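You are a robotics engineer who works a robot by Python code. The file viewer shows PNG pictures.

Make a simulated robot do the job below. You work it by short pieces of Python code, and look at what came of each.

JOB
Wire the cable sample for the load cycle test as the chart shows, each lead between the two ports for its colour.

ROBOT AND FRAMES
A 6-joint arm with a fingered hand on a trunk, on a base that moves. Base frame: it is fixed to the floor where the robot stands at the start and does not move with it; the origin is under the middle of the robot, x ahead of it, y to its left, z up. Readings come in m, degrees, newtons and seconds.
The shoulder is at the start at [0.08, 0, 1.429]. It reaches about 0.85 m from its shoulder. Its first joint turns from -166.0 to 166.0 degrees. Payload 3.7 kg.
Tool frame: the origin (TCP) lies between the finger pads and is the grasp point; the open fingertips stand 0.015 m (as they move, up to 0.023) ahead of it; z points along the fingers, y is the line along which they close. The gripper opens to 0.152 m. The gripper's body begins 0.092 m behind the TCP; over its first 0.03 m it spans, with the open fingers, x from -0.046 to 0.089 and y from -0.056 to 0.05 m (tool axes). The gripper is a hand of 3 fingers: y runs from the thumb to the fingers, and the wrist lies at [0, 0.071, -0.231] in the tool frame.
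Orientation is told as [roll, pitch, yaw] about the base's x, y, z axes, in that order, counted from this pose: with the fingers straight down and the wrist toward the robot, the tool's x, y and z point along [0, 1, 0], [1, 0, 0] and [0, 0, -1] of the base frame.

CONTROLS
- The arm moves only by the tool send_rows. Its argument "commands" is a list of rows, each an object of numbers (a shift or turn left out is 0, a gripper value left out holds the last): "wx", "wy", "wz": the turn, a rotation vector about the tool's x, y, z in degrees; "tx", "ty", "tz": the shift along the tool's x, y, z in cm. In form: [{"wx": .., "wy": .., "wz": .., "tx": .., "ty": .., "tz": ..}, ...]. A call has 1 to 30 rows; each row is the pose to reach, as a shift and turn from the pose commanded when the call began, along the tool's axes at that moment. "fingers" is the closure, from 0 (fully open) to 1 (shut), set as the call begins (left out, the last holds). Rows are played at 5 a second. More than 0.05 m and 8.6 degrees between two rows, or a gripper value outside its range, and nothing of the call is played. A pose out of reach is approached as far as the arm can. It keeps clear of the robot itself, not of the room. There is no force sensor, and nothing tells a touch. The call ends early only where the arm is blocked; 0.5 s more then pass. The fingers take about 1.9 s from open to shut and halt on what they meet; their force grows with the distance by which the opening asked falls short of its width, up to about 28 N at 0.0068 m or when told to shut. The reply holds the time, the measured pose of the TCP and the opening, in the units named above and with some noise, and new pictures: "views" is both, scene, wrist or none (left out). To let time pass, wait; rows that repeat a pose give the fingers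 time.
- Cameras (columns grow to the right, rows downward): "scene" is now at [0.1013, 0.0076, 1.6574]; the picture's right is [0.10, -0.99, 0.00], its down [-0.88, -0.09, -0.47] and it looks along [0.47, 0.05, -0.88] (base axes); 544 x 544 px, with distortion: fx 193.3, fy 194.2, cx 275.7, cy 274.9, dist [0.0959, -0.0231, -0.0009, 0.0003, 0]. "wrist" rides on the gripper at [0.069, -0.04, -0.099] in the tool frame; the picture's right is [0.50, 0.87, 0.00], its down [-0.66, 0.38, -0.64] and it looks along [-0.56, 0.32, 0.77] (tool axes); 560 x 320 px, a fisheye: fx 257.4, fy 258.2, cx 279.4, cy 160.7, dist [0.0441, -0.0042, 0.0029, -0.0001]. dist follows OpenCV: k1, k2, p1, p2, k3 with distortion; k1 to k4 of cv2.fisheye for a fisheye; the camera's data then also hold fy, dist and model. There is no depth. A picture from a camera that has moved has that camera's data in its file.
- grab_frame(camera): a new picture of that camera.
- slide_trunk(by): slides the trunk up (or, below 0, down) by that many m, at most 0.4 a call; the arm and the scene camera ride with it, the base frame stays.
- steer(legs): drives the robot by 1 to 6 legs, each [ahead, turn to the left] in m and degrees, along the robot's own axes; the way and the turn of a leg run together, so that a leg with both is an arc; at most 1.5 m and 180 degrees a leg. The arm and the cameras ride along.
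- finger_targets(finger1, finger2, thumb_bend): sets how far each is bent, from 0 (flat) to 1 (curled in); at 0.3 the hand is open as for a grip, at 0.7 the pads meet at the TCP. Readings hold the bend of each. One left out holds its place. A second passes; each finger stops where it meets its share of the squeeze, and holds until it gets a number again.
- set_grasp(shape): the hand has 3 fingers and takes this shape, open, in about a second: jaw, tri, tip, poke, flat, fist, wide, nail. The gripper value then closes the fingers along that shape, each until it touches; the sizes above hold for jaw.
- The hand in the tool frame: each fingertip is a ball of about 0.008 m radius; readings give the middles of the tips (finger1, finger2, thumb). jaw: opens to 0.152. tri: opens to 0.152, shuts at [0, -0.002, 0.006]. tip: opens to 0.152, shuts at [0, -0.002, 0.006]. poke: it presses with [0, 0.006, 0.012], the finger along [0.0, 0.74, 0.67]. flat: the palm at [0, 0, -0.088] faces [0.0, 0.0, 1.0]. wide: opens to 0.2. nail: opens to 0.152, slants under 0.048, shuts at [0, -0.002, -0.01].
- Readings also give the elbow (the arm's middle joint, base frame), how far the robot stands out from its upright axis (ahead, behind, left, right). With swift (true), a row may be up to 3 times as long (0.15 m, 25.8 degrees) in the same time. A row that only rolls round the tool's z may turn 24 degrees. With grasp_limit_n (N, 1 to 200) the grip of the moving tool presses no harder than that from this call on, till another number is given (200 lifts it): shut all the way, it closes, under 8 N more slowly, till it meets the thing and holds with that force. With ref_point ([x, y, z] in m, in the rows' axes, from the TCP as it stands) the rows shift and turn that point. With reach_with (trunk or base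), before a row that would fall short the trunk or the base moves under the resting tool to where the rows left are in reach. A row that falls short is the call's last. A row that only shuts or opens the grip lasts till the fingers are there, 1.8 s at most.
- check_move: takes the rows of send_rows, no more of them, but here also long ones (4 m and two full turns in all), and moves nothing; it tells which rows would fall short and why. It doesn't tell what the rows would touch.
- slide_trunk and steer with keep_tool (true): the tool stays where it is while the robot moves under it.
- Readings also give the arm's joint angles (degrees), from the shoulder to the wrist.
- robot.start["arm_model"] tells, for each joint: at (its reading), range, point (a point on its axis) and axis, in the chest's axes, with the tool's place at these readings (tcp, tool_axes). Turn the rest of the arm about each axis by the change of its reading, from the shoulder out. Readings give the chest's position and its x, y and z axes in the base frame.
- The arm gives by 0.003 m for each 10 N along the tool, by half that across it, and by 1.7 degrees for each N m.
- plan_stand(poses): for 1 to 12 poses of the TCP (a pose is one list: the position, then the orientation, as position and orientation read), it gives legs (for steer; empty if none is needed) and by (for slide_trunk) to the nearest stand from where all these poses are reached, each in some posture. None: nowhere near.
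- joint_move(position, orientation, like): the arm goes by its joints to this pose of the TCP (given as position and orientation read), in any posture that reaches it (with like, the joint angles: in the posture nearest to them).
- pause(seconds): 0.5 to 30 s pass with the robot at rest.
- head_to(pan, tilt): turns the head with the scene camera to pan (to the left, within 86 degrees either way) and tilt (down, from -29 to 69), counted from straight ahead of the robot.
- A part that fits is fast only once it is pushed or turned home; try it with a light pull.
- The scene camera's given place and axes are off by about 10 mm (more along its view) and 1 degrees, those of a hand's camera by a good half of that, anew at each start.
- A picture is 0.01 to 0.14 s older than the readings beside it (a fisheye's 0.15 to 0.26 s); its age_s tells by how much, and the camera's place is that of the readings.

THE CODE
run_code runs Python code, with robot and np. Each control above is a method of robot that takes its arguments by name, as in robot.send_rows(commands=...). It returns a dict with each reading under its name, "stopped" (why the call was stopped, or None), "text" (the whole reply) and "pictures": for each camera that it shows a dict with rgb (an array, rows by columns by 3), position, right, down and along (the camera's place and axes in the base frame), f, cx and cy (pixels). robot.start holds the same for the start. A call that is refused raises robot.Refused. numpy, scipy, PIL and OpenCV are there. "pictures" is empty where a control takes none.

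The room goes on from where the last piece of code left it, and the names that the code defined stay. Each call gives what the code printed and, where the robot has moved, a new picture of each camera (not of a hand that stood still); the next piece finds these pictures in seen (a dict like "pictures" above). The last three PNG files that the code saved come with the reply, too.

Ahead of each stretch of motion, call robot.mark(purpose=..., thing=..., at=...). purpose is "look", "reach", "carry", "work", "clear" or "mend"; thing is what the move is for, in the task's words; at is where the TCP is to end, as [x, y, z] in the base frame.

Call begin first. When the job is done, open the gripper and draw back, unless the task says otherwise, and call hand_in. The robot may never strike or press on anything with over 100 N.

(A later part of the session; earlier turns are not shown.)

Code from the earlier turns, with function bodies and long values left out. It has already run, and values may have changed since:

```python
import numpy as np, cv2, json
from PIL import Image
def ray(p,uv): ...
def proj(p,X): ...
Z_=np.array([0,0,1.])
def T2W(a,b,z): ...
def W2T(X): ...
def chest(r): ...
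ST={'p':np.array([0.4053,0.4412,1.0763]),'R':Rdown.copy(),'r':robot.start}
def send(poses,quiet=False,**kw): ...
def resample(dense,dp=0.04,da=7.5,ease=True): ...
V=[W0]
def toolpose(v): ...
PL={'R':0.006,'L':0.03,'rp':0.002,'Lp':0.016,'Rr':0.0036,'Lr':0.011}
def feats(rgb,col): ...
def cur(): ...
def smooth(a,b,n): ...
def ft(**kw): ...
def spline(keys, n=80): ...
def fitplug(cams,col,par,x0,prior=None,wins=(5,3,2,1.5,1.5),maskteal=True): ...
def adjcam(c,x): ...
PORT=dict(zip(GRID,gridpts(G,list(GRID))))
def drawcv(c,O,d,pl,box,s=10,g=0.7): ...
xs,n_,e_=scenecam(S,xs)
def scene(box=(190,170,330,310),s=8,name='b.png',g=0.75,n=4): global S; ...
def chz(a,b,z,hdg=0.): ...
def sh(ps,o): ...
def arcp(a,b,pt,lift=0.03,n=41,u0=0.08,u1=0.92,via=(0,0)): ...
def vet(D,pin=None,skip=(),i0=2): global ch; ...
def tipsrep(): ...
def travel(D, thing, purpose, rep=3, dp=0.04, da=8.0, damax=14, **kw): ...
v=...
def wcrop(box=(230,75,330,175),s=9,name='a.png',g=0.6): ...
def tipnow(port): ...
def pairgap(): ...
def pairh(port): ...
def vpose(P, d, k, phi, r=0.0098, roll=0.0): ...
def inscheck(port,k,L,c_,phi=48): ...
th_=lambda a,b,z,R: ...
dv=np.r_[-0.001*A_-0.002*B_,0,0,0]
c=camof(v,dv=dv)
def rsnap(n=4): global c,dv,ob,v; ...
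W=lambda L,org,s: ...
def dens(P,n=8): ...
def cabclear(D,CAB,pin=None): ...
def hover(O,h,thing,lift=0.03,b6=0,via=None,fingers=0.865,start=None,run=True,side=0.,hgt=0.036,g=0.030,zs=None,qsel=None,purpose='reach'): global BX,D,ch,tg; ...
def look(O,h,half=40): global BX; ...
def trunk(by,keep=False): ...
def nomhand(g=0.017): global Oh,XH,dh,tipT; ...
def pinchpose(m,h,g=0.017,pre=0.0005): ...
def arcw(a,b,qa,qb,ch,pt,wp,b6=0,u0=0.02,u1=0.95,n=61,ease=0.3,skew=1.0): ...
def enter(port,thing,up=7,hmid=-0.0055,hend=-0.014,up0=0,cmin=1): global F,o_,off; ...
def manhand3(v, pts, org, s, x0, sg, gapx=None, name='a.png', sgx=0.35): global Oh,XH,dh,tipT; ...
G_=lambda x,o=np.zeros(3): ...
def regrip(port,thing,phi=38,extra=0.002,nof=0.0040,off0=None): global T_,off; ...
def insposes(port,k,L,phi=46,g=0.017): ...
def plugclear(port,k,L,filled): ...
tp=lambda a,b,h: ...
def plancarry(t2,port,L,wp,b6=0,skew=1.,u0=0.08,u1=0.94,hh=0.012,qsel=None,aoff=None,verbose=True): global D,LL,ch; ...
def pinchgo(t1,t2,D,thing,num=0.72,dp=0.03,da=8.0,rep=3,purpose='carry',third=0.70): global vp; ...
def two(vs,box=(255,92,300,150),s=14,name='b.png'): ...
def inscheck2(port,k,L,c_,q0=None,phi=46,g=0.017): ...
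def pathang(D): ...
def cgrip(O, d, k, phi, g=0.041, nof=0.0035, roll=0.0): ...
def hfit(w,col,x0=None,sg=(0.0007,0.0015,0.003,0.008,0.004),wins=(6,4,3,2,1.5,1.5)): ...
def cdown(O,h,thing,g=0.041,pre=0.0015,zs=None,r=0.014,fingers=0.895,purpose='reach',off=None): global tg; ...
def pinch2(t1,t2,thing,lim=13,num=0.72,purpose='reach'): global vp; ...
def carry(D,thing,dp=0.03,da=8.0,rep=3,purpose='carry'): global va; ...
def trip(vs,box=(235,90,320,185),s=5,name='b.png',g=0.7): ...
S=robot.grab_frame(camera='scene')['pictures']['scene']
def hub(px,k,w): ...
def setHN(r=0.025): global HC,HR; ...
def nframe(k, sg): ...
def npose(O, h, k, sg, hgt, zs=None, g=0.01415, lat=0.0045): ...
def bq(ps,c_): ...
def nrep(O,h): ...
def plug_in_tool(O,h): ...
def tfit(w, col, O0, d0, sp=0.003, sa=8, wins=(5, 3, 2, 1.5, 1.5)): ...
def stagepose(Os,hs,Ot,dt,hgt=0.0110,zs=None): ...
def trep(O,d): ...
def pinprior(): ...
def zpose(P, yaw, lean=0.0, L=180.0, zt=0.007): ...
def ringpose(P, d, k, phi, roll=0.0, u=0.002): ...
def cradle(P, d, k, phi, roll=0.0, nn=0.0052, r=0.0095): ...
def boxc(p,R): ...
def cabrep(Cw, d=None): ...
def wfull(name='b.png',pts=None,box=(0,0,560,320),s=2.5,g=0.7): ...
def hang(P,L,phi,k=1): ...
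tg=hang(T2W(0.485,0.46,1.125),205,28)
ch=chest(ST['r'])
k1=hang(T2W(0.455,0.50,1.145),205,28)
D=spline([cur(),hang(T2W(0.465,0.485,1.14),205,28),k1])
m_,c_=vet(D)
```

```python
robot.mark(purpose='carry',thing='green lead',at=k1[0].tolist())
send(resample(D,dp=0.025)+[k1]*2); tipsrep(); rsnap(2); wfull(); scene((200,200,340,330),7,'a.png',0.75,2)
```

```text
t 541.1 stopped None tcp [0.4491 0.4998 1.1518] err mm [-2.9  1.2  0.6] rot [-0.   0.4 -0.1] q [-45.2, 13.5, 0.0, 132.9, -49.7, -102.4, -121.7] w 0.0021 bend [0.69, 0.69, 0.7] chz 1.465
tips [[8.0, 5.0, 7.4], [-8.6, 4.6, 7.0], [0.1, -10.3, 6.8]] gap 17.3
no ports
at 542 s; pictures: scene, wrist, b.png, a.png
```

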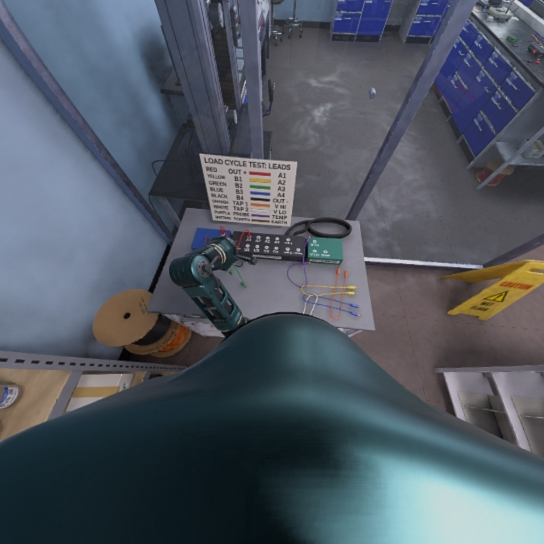

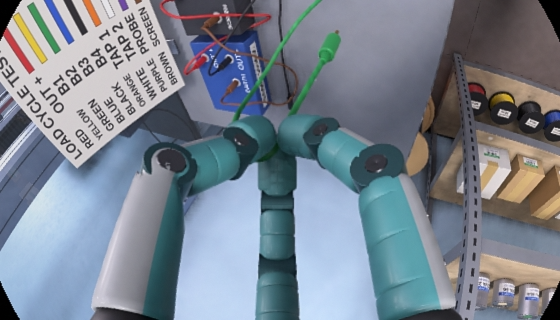

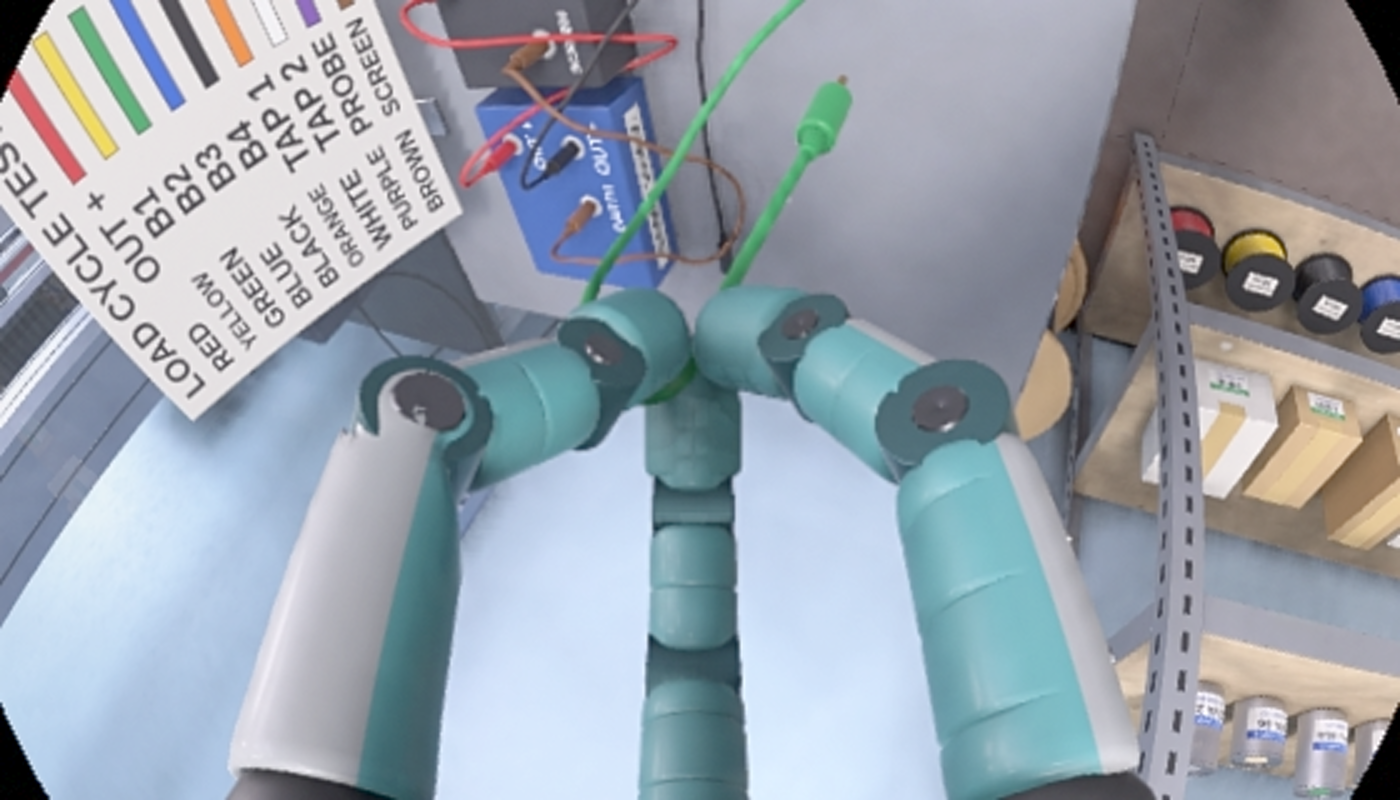

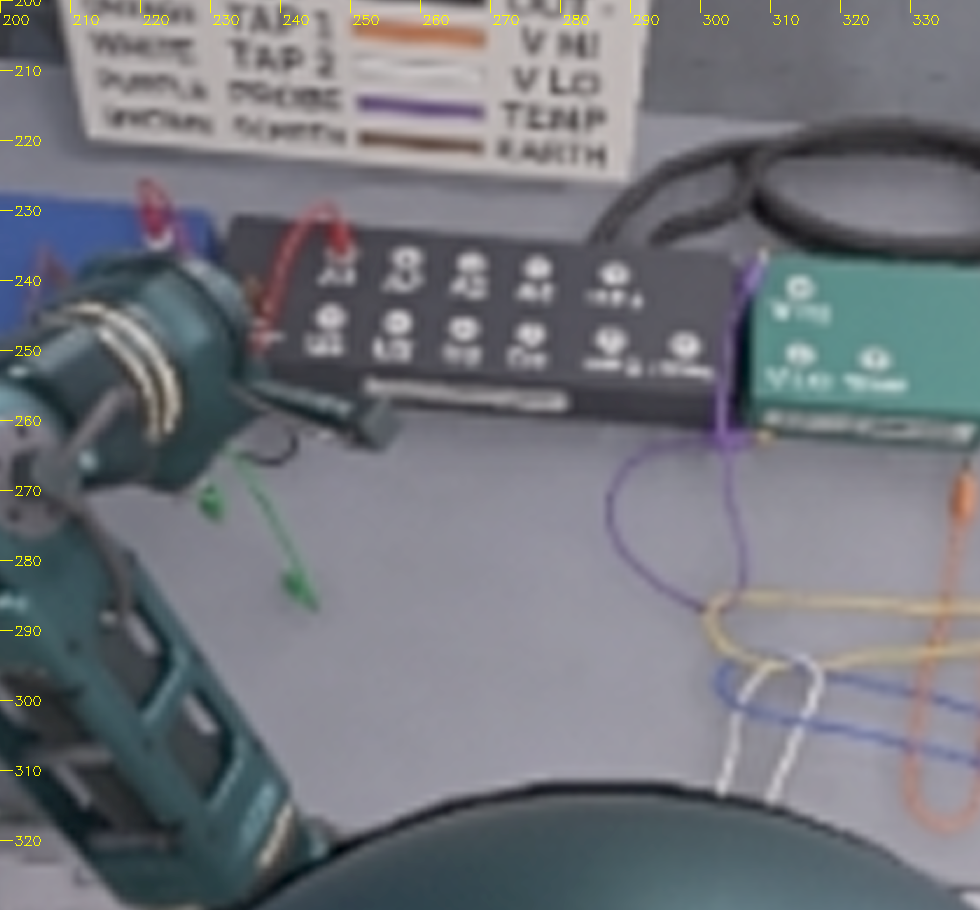

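```python
p,R=toolpose(v); p=p+dv[:3]; Pp=p+0.007*R[:,2]; r_=ray(c,np.array([[334.,38.]]))[0]; r_/=np.linalg.norm(r_)
for t in (0.19,0.20,0.21,0.22,0.23): X=c['position']+t*r_; print(t,W2T(X-Pp).round(3),round(np.linalg.norm(X-Pp),3),proj(adjcam(S,xs),X)[0].round(1))
wcrop((305,15,365,75),14,'a.png',0.8)
```

```text
0.19 [-0.003 -0.017 -0.095] 0.096 [232.3 270.2]
0.2 [-0.001 -0.012 -0.104] 0.104 [231.7 270.7]
0.21 [ 0.001 -0.008 -0.112] 0.113 [231.1 271.2]
0.22 [ 0.003 -0.004 -0.121] 0.121 [230.6 271.6]
0.23 [ 0.006  0.    -0.13 ] 0.13 [230.  272.1]
at 542 s; pictures: a.png
```

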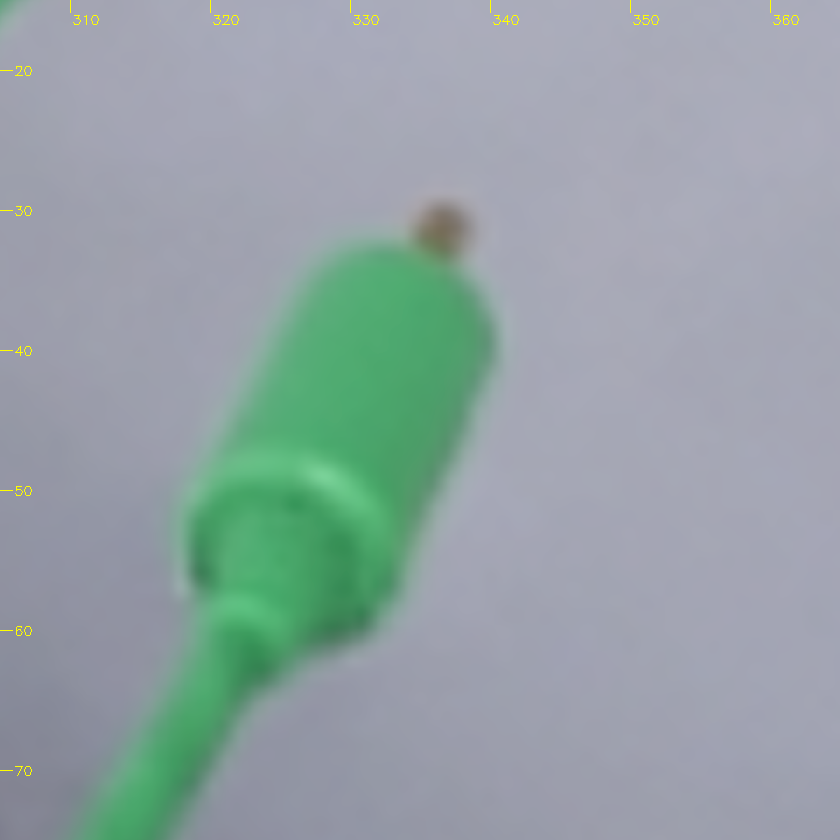

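```python
def fit_hang(cams,col,O0,d0=-Z_,sp=0.01,sa=12,wins=(5,3,2,1.5,1.5),extra=None):
    t0=W2T(d0); t0=t0[:2]/-t0[2]
    def par(x):
        d=T2W(x[3]*10+t0[0],x[4]*10+t0[1],-1.); return O0+x[:3],d/np.linalg.norm(d),PL
    pri=lambda x:np.r_[x[:3]/sp,x[3:]*10/np.radians(sa),[] if extra is None else extra(*par(x)[:2])]
    x,inf=fitplug(cams,col,par,np.zeros(5),prior=pri,wins=wins); O,d,_=par(x)
    print('hang fit O',W2T(O).round(4),'tilt',np.degrees(W2T(d)[:2]).round(1),'sd',(inf['sd']*[1e3,1e3,1e3,573,573]).round(1),inf['n'],round(inf['rms'],2)); return O,d,inf
O_,d_,inf=fit_hang([c],'green',c['position']+0.22*r_); tipw=O_+0.018*d_; rel=tipw-Pp; print(W2T(rel))
Image.fromarray(drawcv(c,O_,d_,PL,np.array([305,15,365,75]),12)).save('a.png')
tg=sh(hang(PORT['A3']+0.028*Z_-rel,205,28),T2W(-0.002,0.001,0.0)); m1=hang(T2W(0.58,0.41,1.11),205,28)
D=spline([cur(),m1,tg]); m_,c_=vet(D)
if m_>3:
    rs=resample(D,dp=0.028); robot.mark(purpose='carry',thing='green plug',at=tg[0].tolist())
    a_=rs[-3]; send(rs[:-2]+smooth(a_,tg,5)+[tg]*4); tipsrep(); rsnap(3); print(v['nf']); wfull(); scene((200,180,340,330),7,'c.png',0.75,2)
```

```text
hang fit O [0.463  0.5072 1.0109] tilt [ 3.  -0.2] sd [0.8 0.5 1.7 0.4 0.7] 43 0.05
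[ 0.0094  0.0051 -0.1547]
q end [ -10.   40.    0.   63.  -28.  -51. -119.] margin 13.4 min|q6| 51.0 {'table': (219, 0, 79), 'box': (166, 0, 79), 'chart': (46, 16, 79), 'plugs': (159, 6, 79)}
t 546.2 stopped None tcp [0.7454 0.3812 1.0612] err mm [-1.9  0.1 -0.7] rot [-0.1 -0.4 -0.1] q [-9.8, 39.0, 0.0, 64.3, -28.5, -51.2, -118.4] w 0.002 bend [0.69, 0.69, 0.7] chz 1.465
tips [[8.0, 5.0, 7.4], [-8.6, 4.6, 7.0], [0.1, -10.3, 6.8]] gap 17.3
rings {'SCREEN': 11, 'B1': 24, 'B2': 36, 'B3': 36, 'A1': 24, 'A2': 28, 'A3': 36} dv [ 0. -1.  1.] [ 0.09 -0.03  0.11] med 0.1 actual-cmd [-0.7 -0.6  2.1]
(3, 3)
at 546 s; pictures: scene, wrist, a.png, b.png, c.png
```

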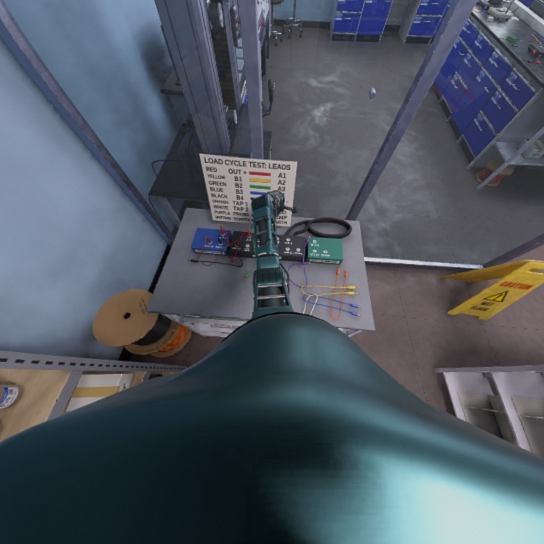

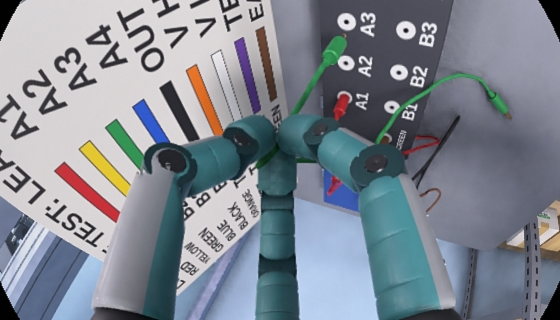

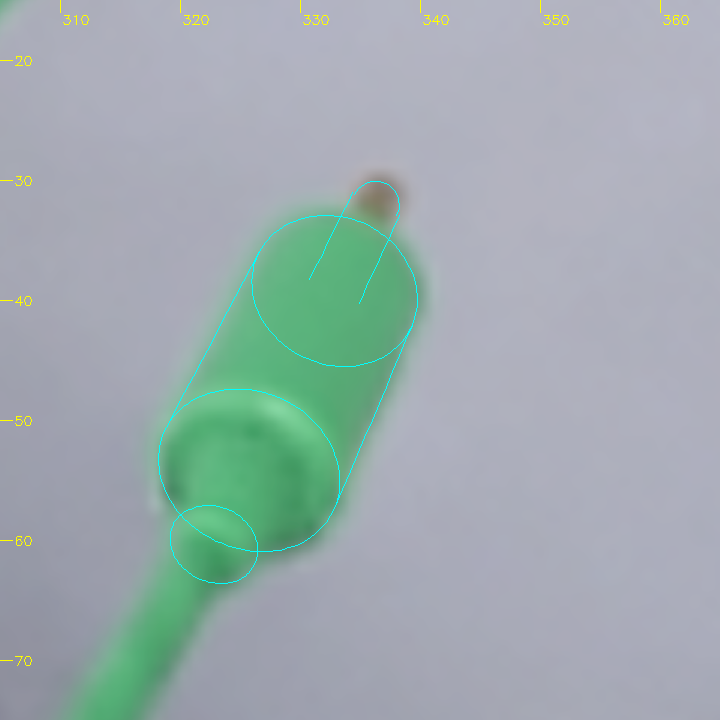

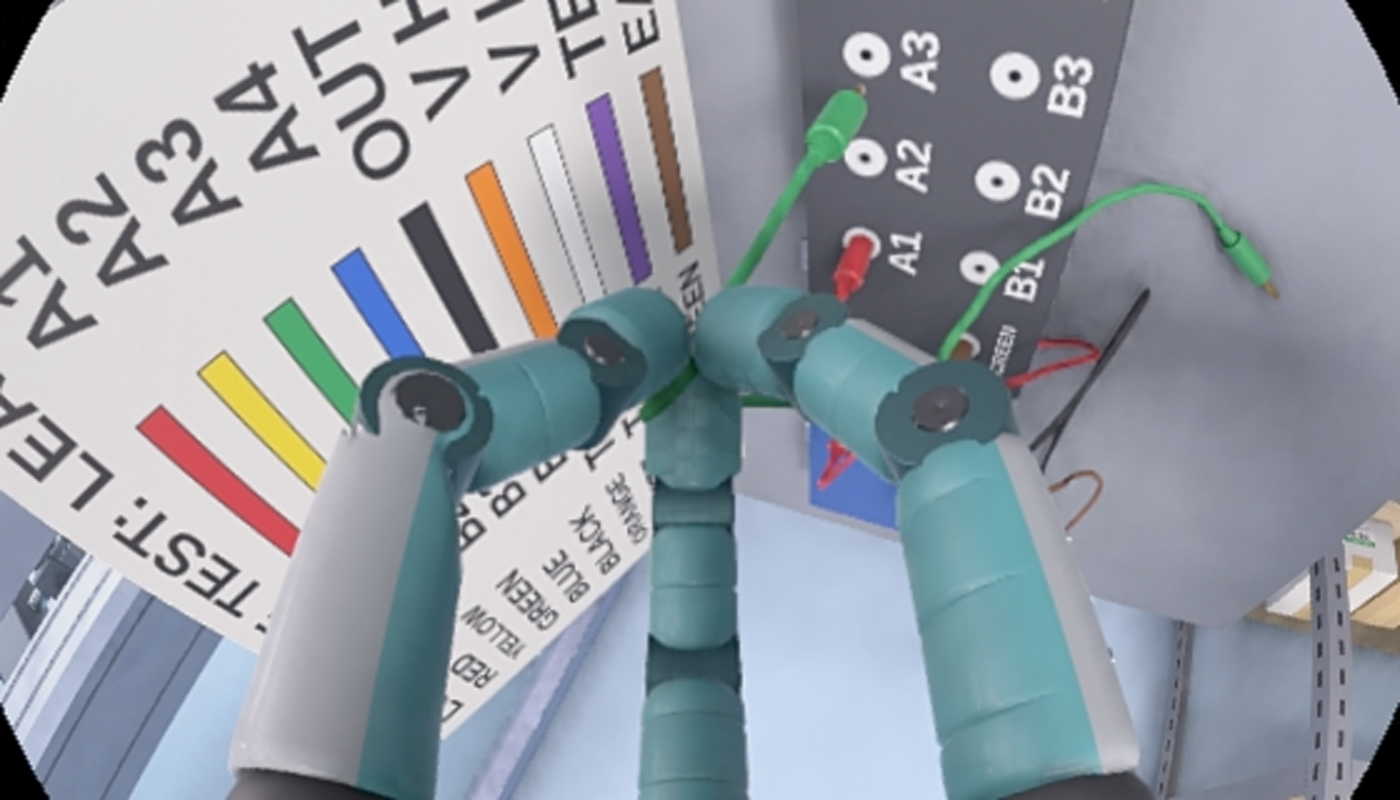

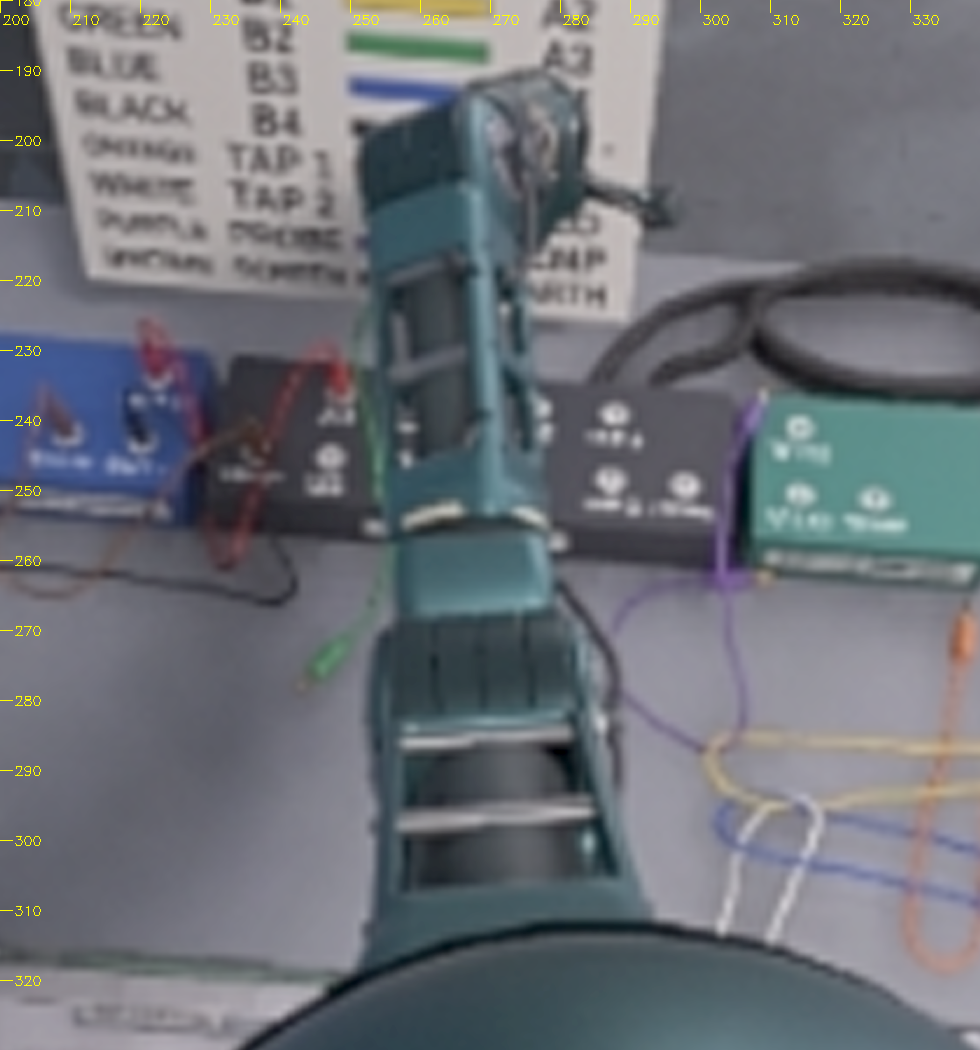

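```python
p,R=toolpose(v); p=p+dv[:3]; Pp=p+0.007*R[:,2]; r_=ray(c,np.array([[339.,43.]]))[0]; r_/=np.linalg.norm(r_)
O_,d_,inf=fit_hang([c],'green',c['position']+0.232*r_,sp=0.004); print('tip rel port',(W2T(O_+0.018*d_-PORT['A3'])*1000).round(1),'below pinch',W2T(O_+0.018*d_-Pp).round(4))
o=drawcv(c,O_,d_,PL,np.array([315,8,375,68]),16); u_=proj(c,PORT['A3'])[0]; print(u_,proj(c,O_+0.016*d_)); Image.fromarray(o).save('a.png'); wcrop((315,8,375,68),16,'b.png',0.6)
```

```text
hang fit O [0.7502 0.3821 0.9355] tilt [-0.3  3.1] sd [0.7 0.5 1.5 0.4 0.6] 43 0.14
tip rel port [-7.6 -5.5 44.5] below pinch [ 0.0004  0.0012 -0.1402]
[346.2785  21.3494] [[343.3376  35.3066]]
at 546 s; pictures: a.png, b.png
```

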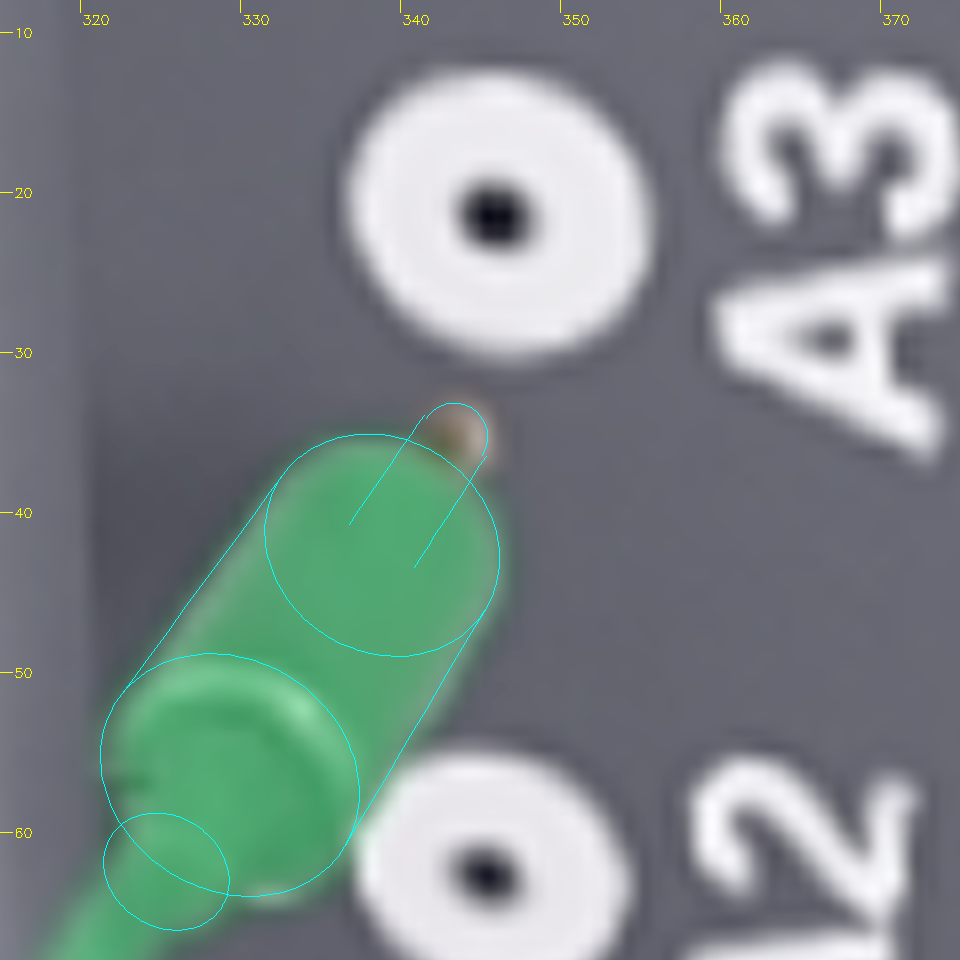

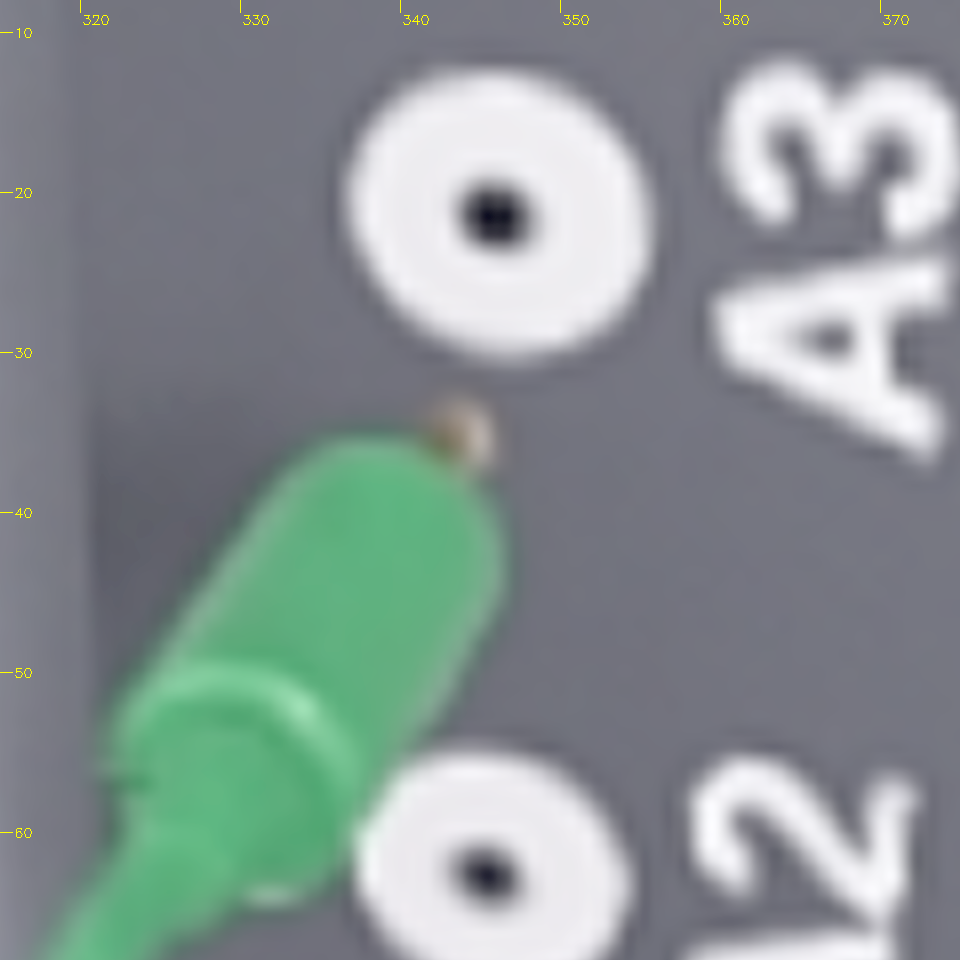

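```python
def aimray(port,px,drop):
    p,R=toolpose(v); p=p+dv[:3]; Pp=p+0.007*R[:,2]; r_=ray(c,np.array([px],float))[0]; r_/=np.linalg.norm(r_)
    X=c['position']+r_*((Pp[2]-drop-c['position'][2])/r_[2]); T=PORT[port]+0.001*Z_; e=T-X; s0=e@r_; pc,Rc=v['cmd']
    print('ball rel port',(W2T(X-PORT[port])*1000).round(1),'off the line',(W2T(e-s0*r_)*1000).round(1),'ray',W2T(r_).round(2))
    return (lambda s,dz=0.:(pc+e-s*r_-dz*Z_,Rc)),s0
Fr_,s0=aimray('A3',(343.6,35.3),0.145); tg=Fr_(0.014); vet([cur(),tg,Fr_(-0.006,0.01)],i0=0)
robot.mark(purpose='carry',thing='green plug',at=tg[0].tolist()); send(smooth(cur(),tg,6)+[tg]*3); rsnap(3); print(v['nf'],proj(c,PORT['A3'])); wcrop((315,8,375,68),16,'b.png',0.6)
```

```text
ball rel port [-6.3 -2.5 39.7] off the line [ -0.9 -12.9  -6.3] ray [ 0.2   0.42 -0.89]
q end [ -10.   42.    0.   47.  -36.  -39. -107.] margin 44.8 min|q6| 39.0 {'table': (165, 0, 2), 'box': (111, 0, 2), 'chart': (38, 16, 2), 'plugs': (114, 6, 2)}
t 548.1 stopped None tcp [0.7466 0.3764 1.0361] err mm [-4.3 -1.2  0.6] rot [-0.1 -0.4 -0.1] q [-9.3, 39.0, 0.0, 58.9, -30.4, -46.2, -115.5] w 0.002 bend [0.69, 0.69, 0.7] chz 1.465
rings {'B1': 22, 'B2': 36, 'B3': 36, 'A1': 23, 'A2': 36, 'A3': 28} dv [ 0.4 -1.7  1.2] [ 0.08 -0.04  0.18] med 0.1 actual-cmd [-2.4 -1.5  3.3]
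(3, 3) [[342.3288  34.9461]]
at 548 s; pictures: scene, wrist, b.png
```

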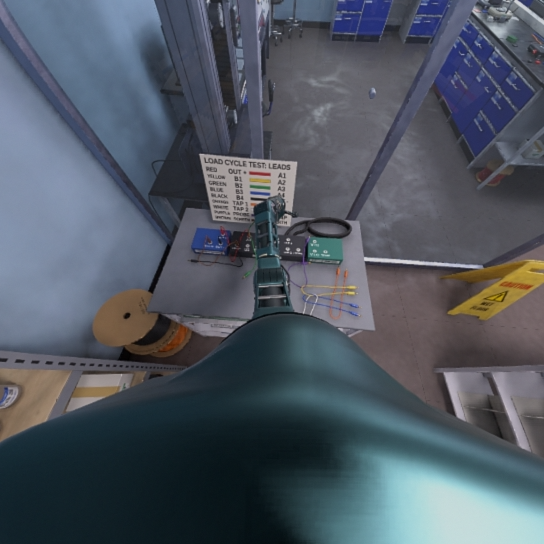

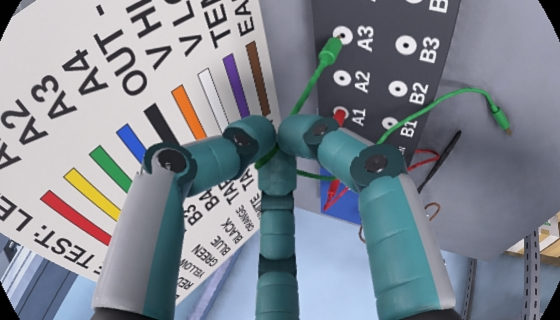

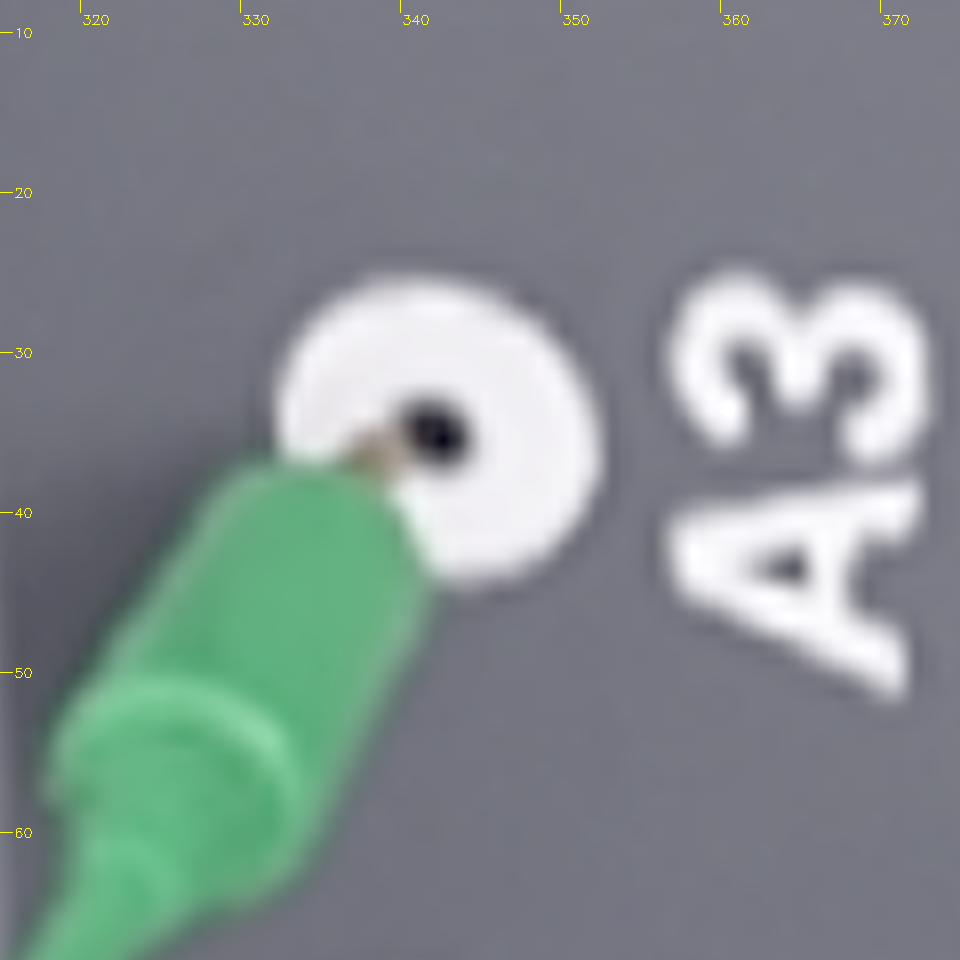

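```python
Fr_,s0=aimray('A3',(338.6,36.6),0.145); tg=Fr_(0.006)
robot.mark(purpose='carry',thing='green plug',at=tg[0].tolist()); send(smooth(cur(),tg,4)+[tg]*3); rsnap(3); print(v['nf'],proj(c,PORT['A3'])); wcrop((315,8,375,68),16,'b.png',0.6)
```

```text
ball rel port [ 0.1 -4.8 14.7] off the line [-3.1 -1.2 -1.3] ray [ 0.22  0.43 -0.88]
t 549.6 stopped None tcp [0.7456 0.3787 1.0278] err mm [-3.9 -1.2  0.6] rot [-0.1 -0.4 -0.1] q [-9.6, 38.8, 0.0, 57.3, -31.5, -44.8, -113.8] w 0.002 bend [0.69, 0.69, 0.7] chz 1.465
rings {'B1': 21, 'B2': 36, 'B3': 36, 'A1': 24, 'A2': 36, 'A3': 27, 'OUT+': 8} dv [ 0.2 -1.3  1.2] [ 0.08 -0.    0.17] med 0.09 actual-cmd [-2.4 -1.4  2.6]
(3, 3) [[338.652   36.2472]]
at 550 s; pictures: scene, wrist, b.png
```

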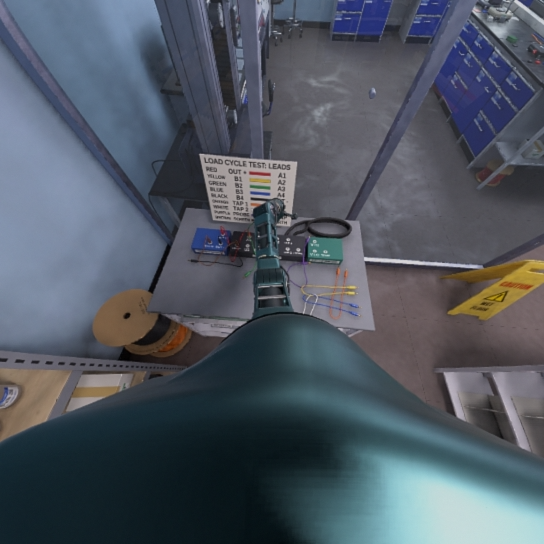

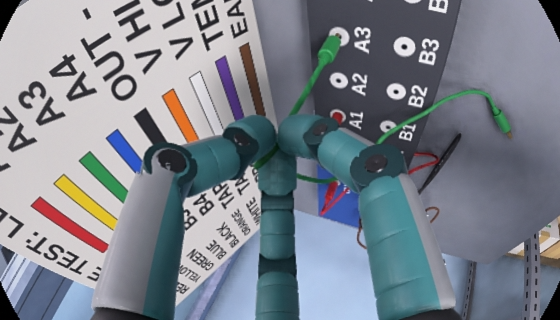

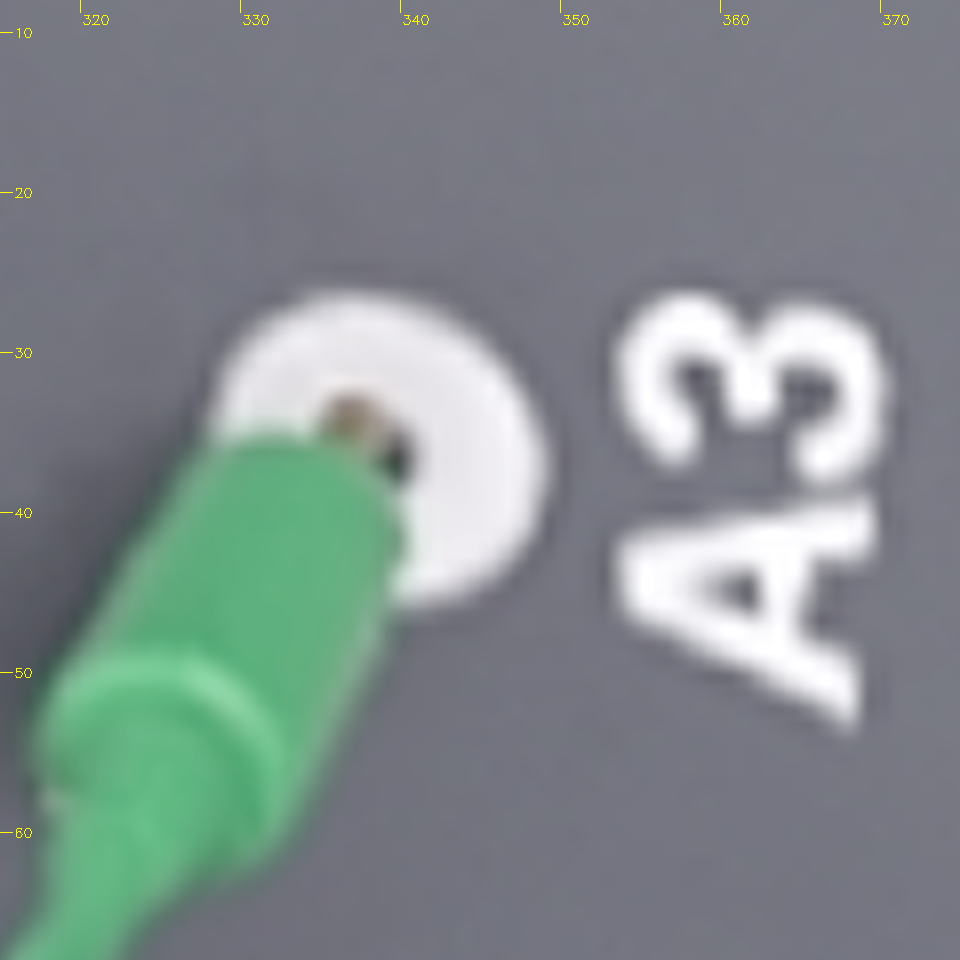

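```python
def blob(w,col,box):
    F=feats(w['rgb'],col)[0][box[1]:box[3],box[0]:box[2]]; m=np.clip((F-0.3*F.max())/(0.3*F.max()),0,1); yy,xx=np.mgrid[box[1]:box[3],box[0]:box[2]]; return np.array([(m*xx).sum(),(m*yy).sum()])/m.sum()
bx=(310,25,350,64); print(blob(V[-2],'green',bx),blob(v,'green',bx))
for i in range(4):
    r=robot.pause(seconds=0.55); w=robot.grab_frame(camera='wrist')['pictures']['wrist']; print(r['time'],blob(w,'green',bx))
rsnap(2); print(blob(v,'green',bx),proj(c,PORT['A3'])); wcrop((315,8,375,68),16,'b.png',0.6)
```

```text
[329.8759  51.1791] [328.5708  49.8386]
550.2 [329.3972  50.1822]
550.8 [329.5396  50.3064]
551.4 [329.4541  50.3421]
552.0 [329.529   50.3278]
rings {'B1': 21, 'B2': 36, 'B3': 36, 'A1': 24, 'A2': 36, 'A3': 26, 'OUT+': 8} dv [ 0.2 -1.3  1.3] [0.06 0.   0.17] med 0.09 actual-cmd [-2.3 -1.4  2.8]
[329.5108  50.3548] [[338.841  36.298]]
at 552 s; pictures: scene, wrist, b.png
```

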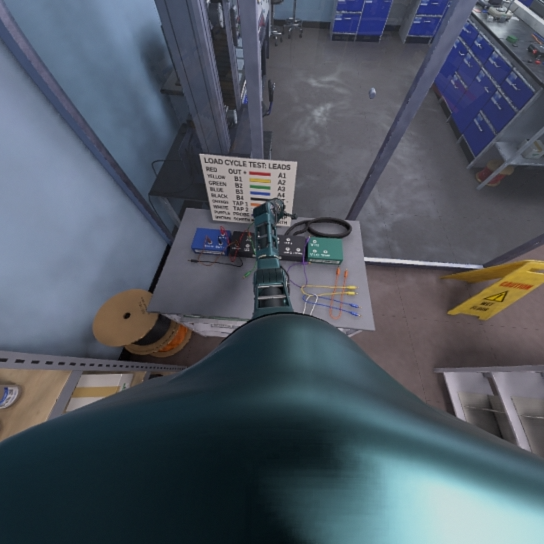

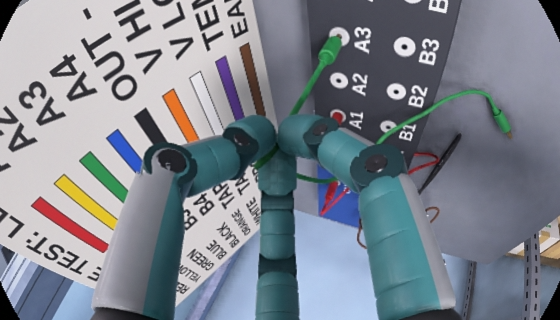

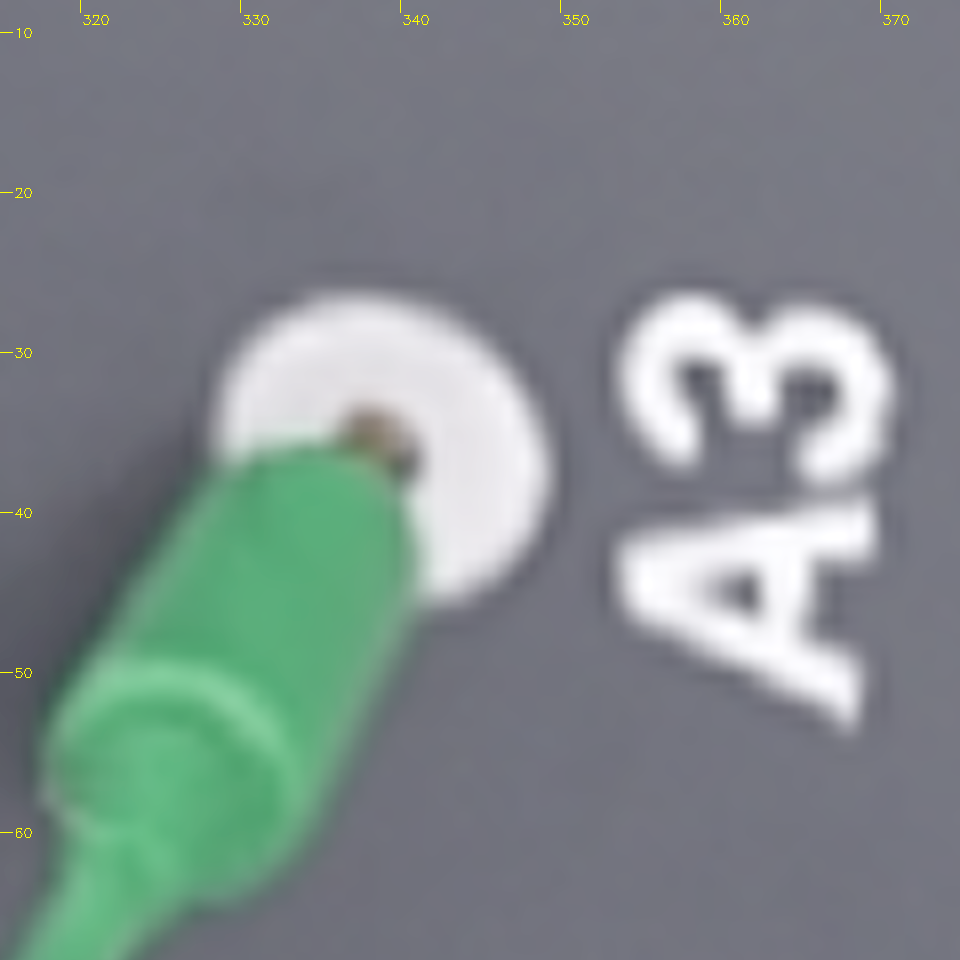

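```python
Fr_,s0=aimray('A3',(338.2,35.3),0.145); k_=[Fr_(s) for s in (0.0055,0.004,0.002,0.0,-0.002,-0.004,-0.006)]+[Fr_(-0.006,dz) for dz in (0.003,0.006,0.009,0.009,0.009)]
robot.mark(purpose='carry',thing='green plug',at=k_[-1][0].tolist()); send(k_); rsnap(3); print(v['nf'],proj(c,PORT['A3']))
def seat(port,name='a.png',hs=0.007,half=32,s=15,up=0.018):
    u=proj(c,PORT[port]+up*Z_)[0].round().astype(int); bx=np.array([u[0]-half,max(0,u[1]-half),u[0]+half,max(0,u[1]-half)+2*half]); Image.fromarray(drawcv(c,PORT[port]+hs*Z_,-Z_,PL,bx,s)).save(name)
seat('A3')
```

```text
ball rel port [-0.8 -3.7  5.8] off the line [-0.5  1.2  0.5] ray [ 0.22  0.42 -0.88]
t 554.5 stopped None tcp [0.7497 0.3866 1.0091] err mm [-1.9  0.5  1. ] rot [-0.1 -0.4 -0.1] q [-10.3, 40.2, 0.0, 50.5, -35.5, -40.6, -108.4] w 0.0018 bend [0.69, 0.69, 0.7] chz 1.465
rings {'B1': 22, 'B2': 36, 'B3': 36, 'A1': 18, 'A2': 36, 'A3': 27, 'OUT+': 6} dv [1.2 0.5 2.4] [ 0.14 -0.06  0.16] med 0.11 actual-cmd [-1.9 -0.3  3.1]
(5, 3) [[336.6748  37.7869]]
at 555 s; pictures: scene, wrist, a.png
```

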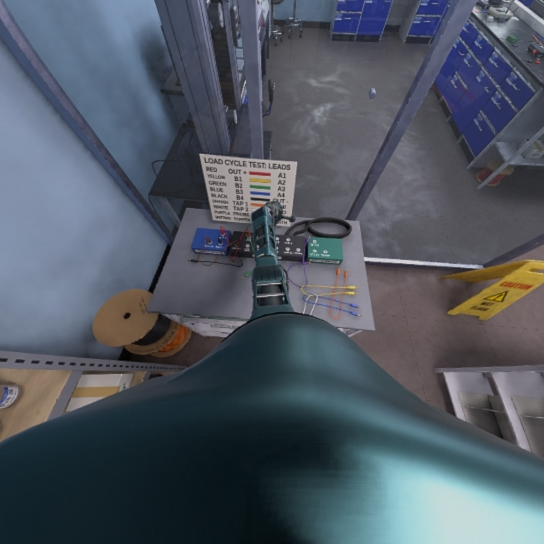

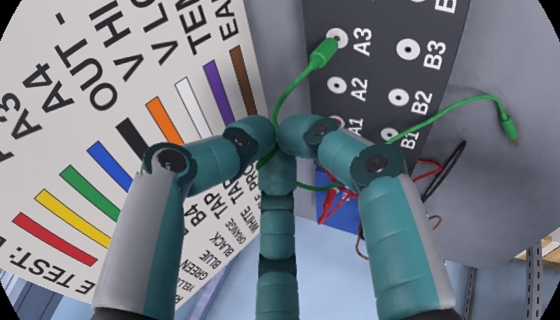

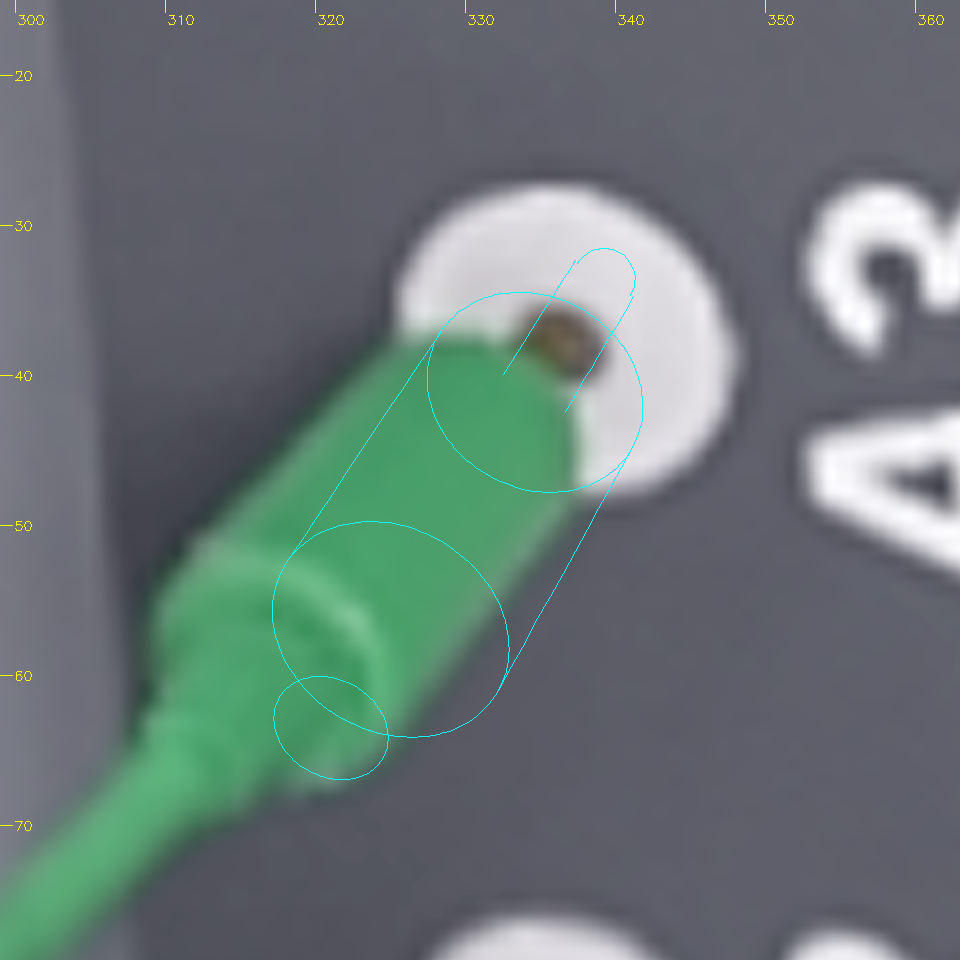

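```python
def fit_port(port,col,h0=0.010,t0=(0,0),cams=None,name='a.png'):
    # plug whose axis passes through the hole; returns shoulder height and the lean of its top (a,b in degrees)
    def par(x):
        d=T2W(-np.tan(np.radians(x[1]*1000)),-np.tan(np.radians(x[2]*1000)),-1.); d/=np.linalg.norm(d); return PORT[port]+np.r_[x[3:5],0]-x[0]*d,d,PL
    x0=np.array([h0,t0[0]/1000,t0[1]/1000,0,0]); x,inf=fitplug(cams or [c],col,par,x0,prior=lambda x:(x-x0)/[0.006,0.012,0.012,0.0004,0.0004],wins=(6,4,3,2,1.5,1.5)); O,d,_=par(x)
    print('shoulder',round(x[0]*1000,1),'lean of top a,b',(x[1:3]*1000).round(1),'sd',(inf['sd'][:3]*1000).round(1),inf['n'],round(inf['rms'],2))
    if name:
        u=proj(c,O-0.012*d)[0].round().astype(int); hf=int(0.030*257/np.linalg.norm(O-c['position'])); bx=np.array([u[0]-hf,max(0,u[1]-hf),u[0]+hf,max(0,u[1]-hf)+2*hf]); Image.fromarray(drawcv(c,O,d,PL,bx,max(4,450//hf))).save(name)
    return O,d
O_,d_=fit_port('A3','green',0.012,(10,0)); O_,d_=fit_port('A3','green',0.016,(10,-4))
```

```text
shoulder 20.4 lean of top a,b [ 2.2 -5.7] sd [1.  0.6 0.7] 43 0.43
shoulder 20.5 lean of top a,b [ 2.1 -5.8] sd [1.  0.6 0.7] 43 0.43
at 555 s; pictures: a.png
```

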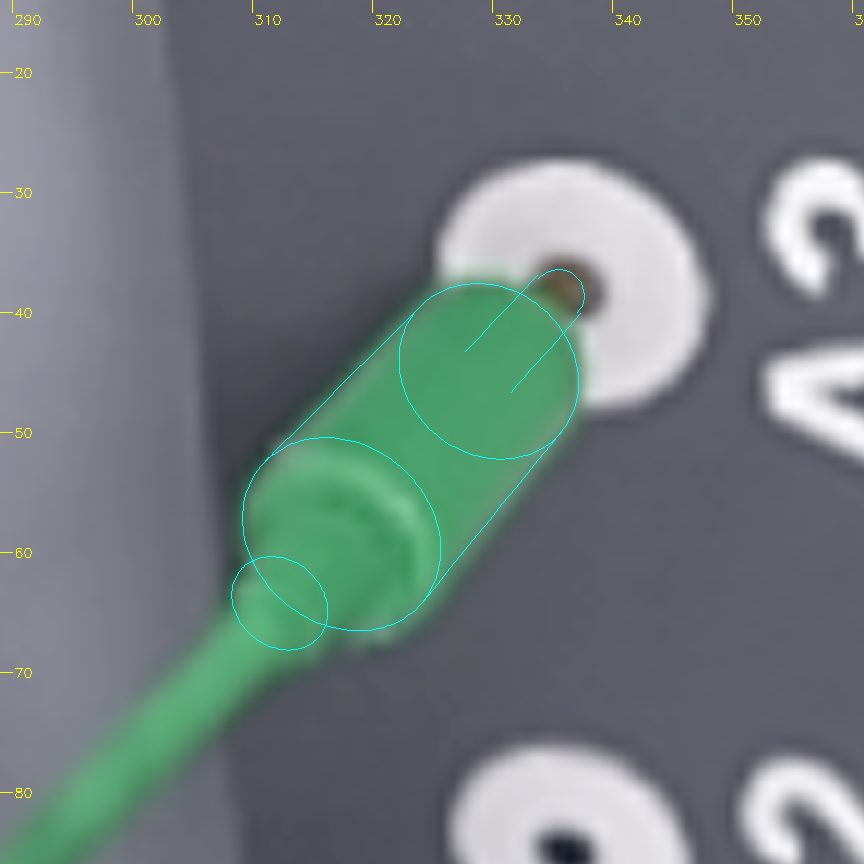

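```python
p_,R_=cur(); k_=[(p_+T2W(a_/1000,b_/1000,z_/1000),R_) for a_,b_,z_ in ((-2,6,0),(-5,13,0),(-11,13,0),(-14,6,0),(-10,0,0),(-4,4,-1),(-6,9,-2),(-6,9,-2),(-6,9,-2))]
robot.mark(purpose='work',thing='green plug into A3',at=k_[-1][0].tolist()); send(k_); rsnap(3); O_,d_=fit_port('A3','green',0.013,(2,0)); wfull(box=(220,0,420,160),s=6)
```

```text
t 556.4 stopped None tcp [0.7428 0.3963 1.0063] err mm [-2.8  1.2  0.2] rot [-0.1 -0.4 -0.1] q [-11.4, 39.1, 0.0, 52.2, -36.1, -41.9, -107.7] w 0.0018 bend [0.69, 0.69, 0.7] chz 1.4657
rings {'B1': 23, 'B2': 36, 'B3': 36, 'A1': 21, 'A2': 36, 'A3': 27, 'OUT+': 5} dv [ 1.2 -1.5  1.5] [ 0.17 -0.05  0.15] med 0.12 actual-cmd [-1.7 -0.2  3. ]
shoulder 19.5 lean of top a,b [ 2.5 -5. ] sd [0.9 0.5 0.6] 43 0.41
at 556 s; pictures: scene, wrist, a.png, b.png
```

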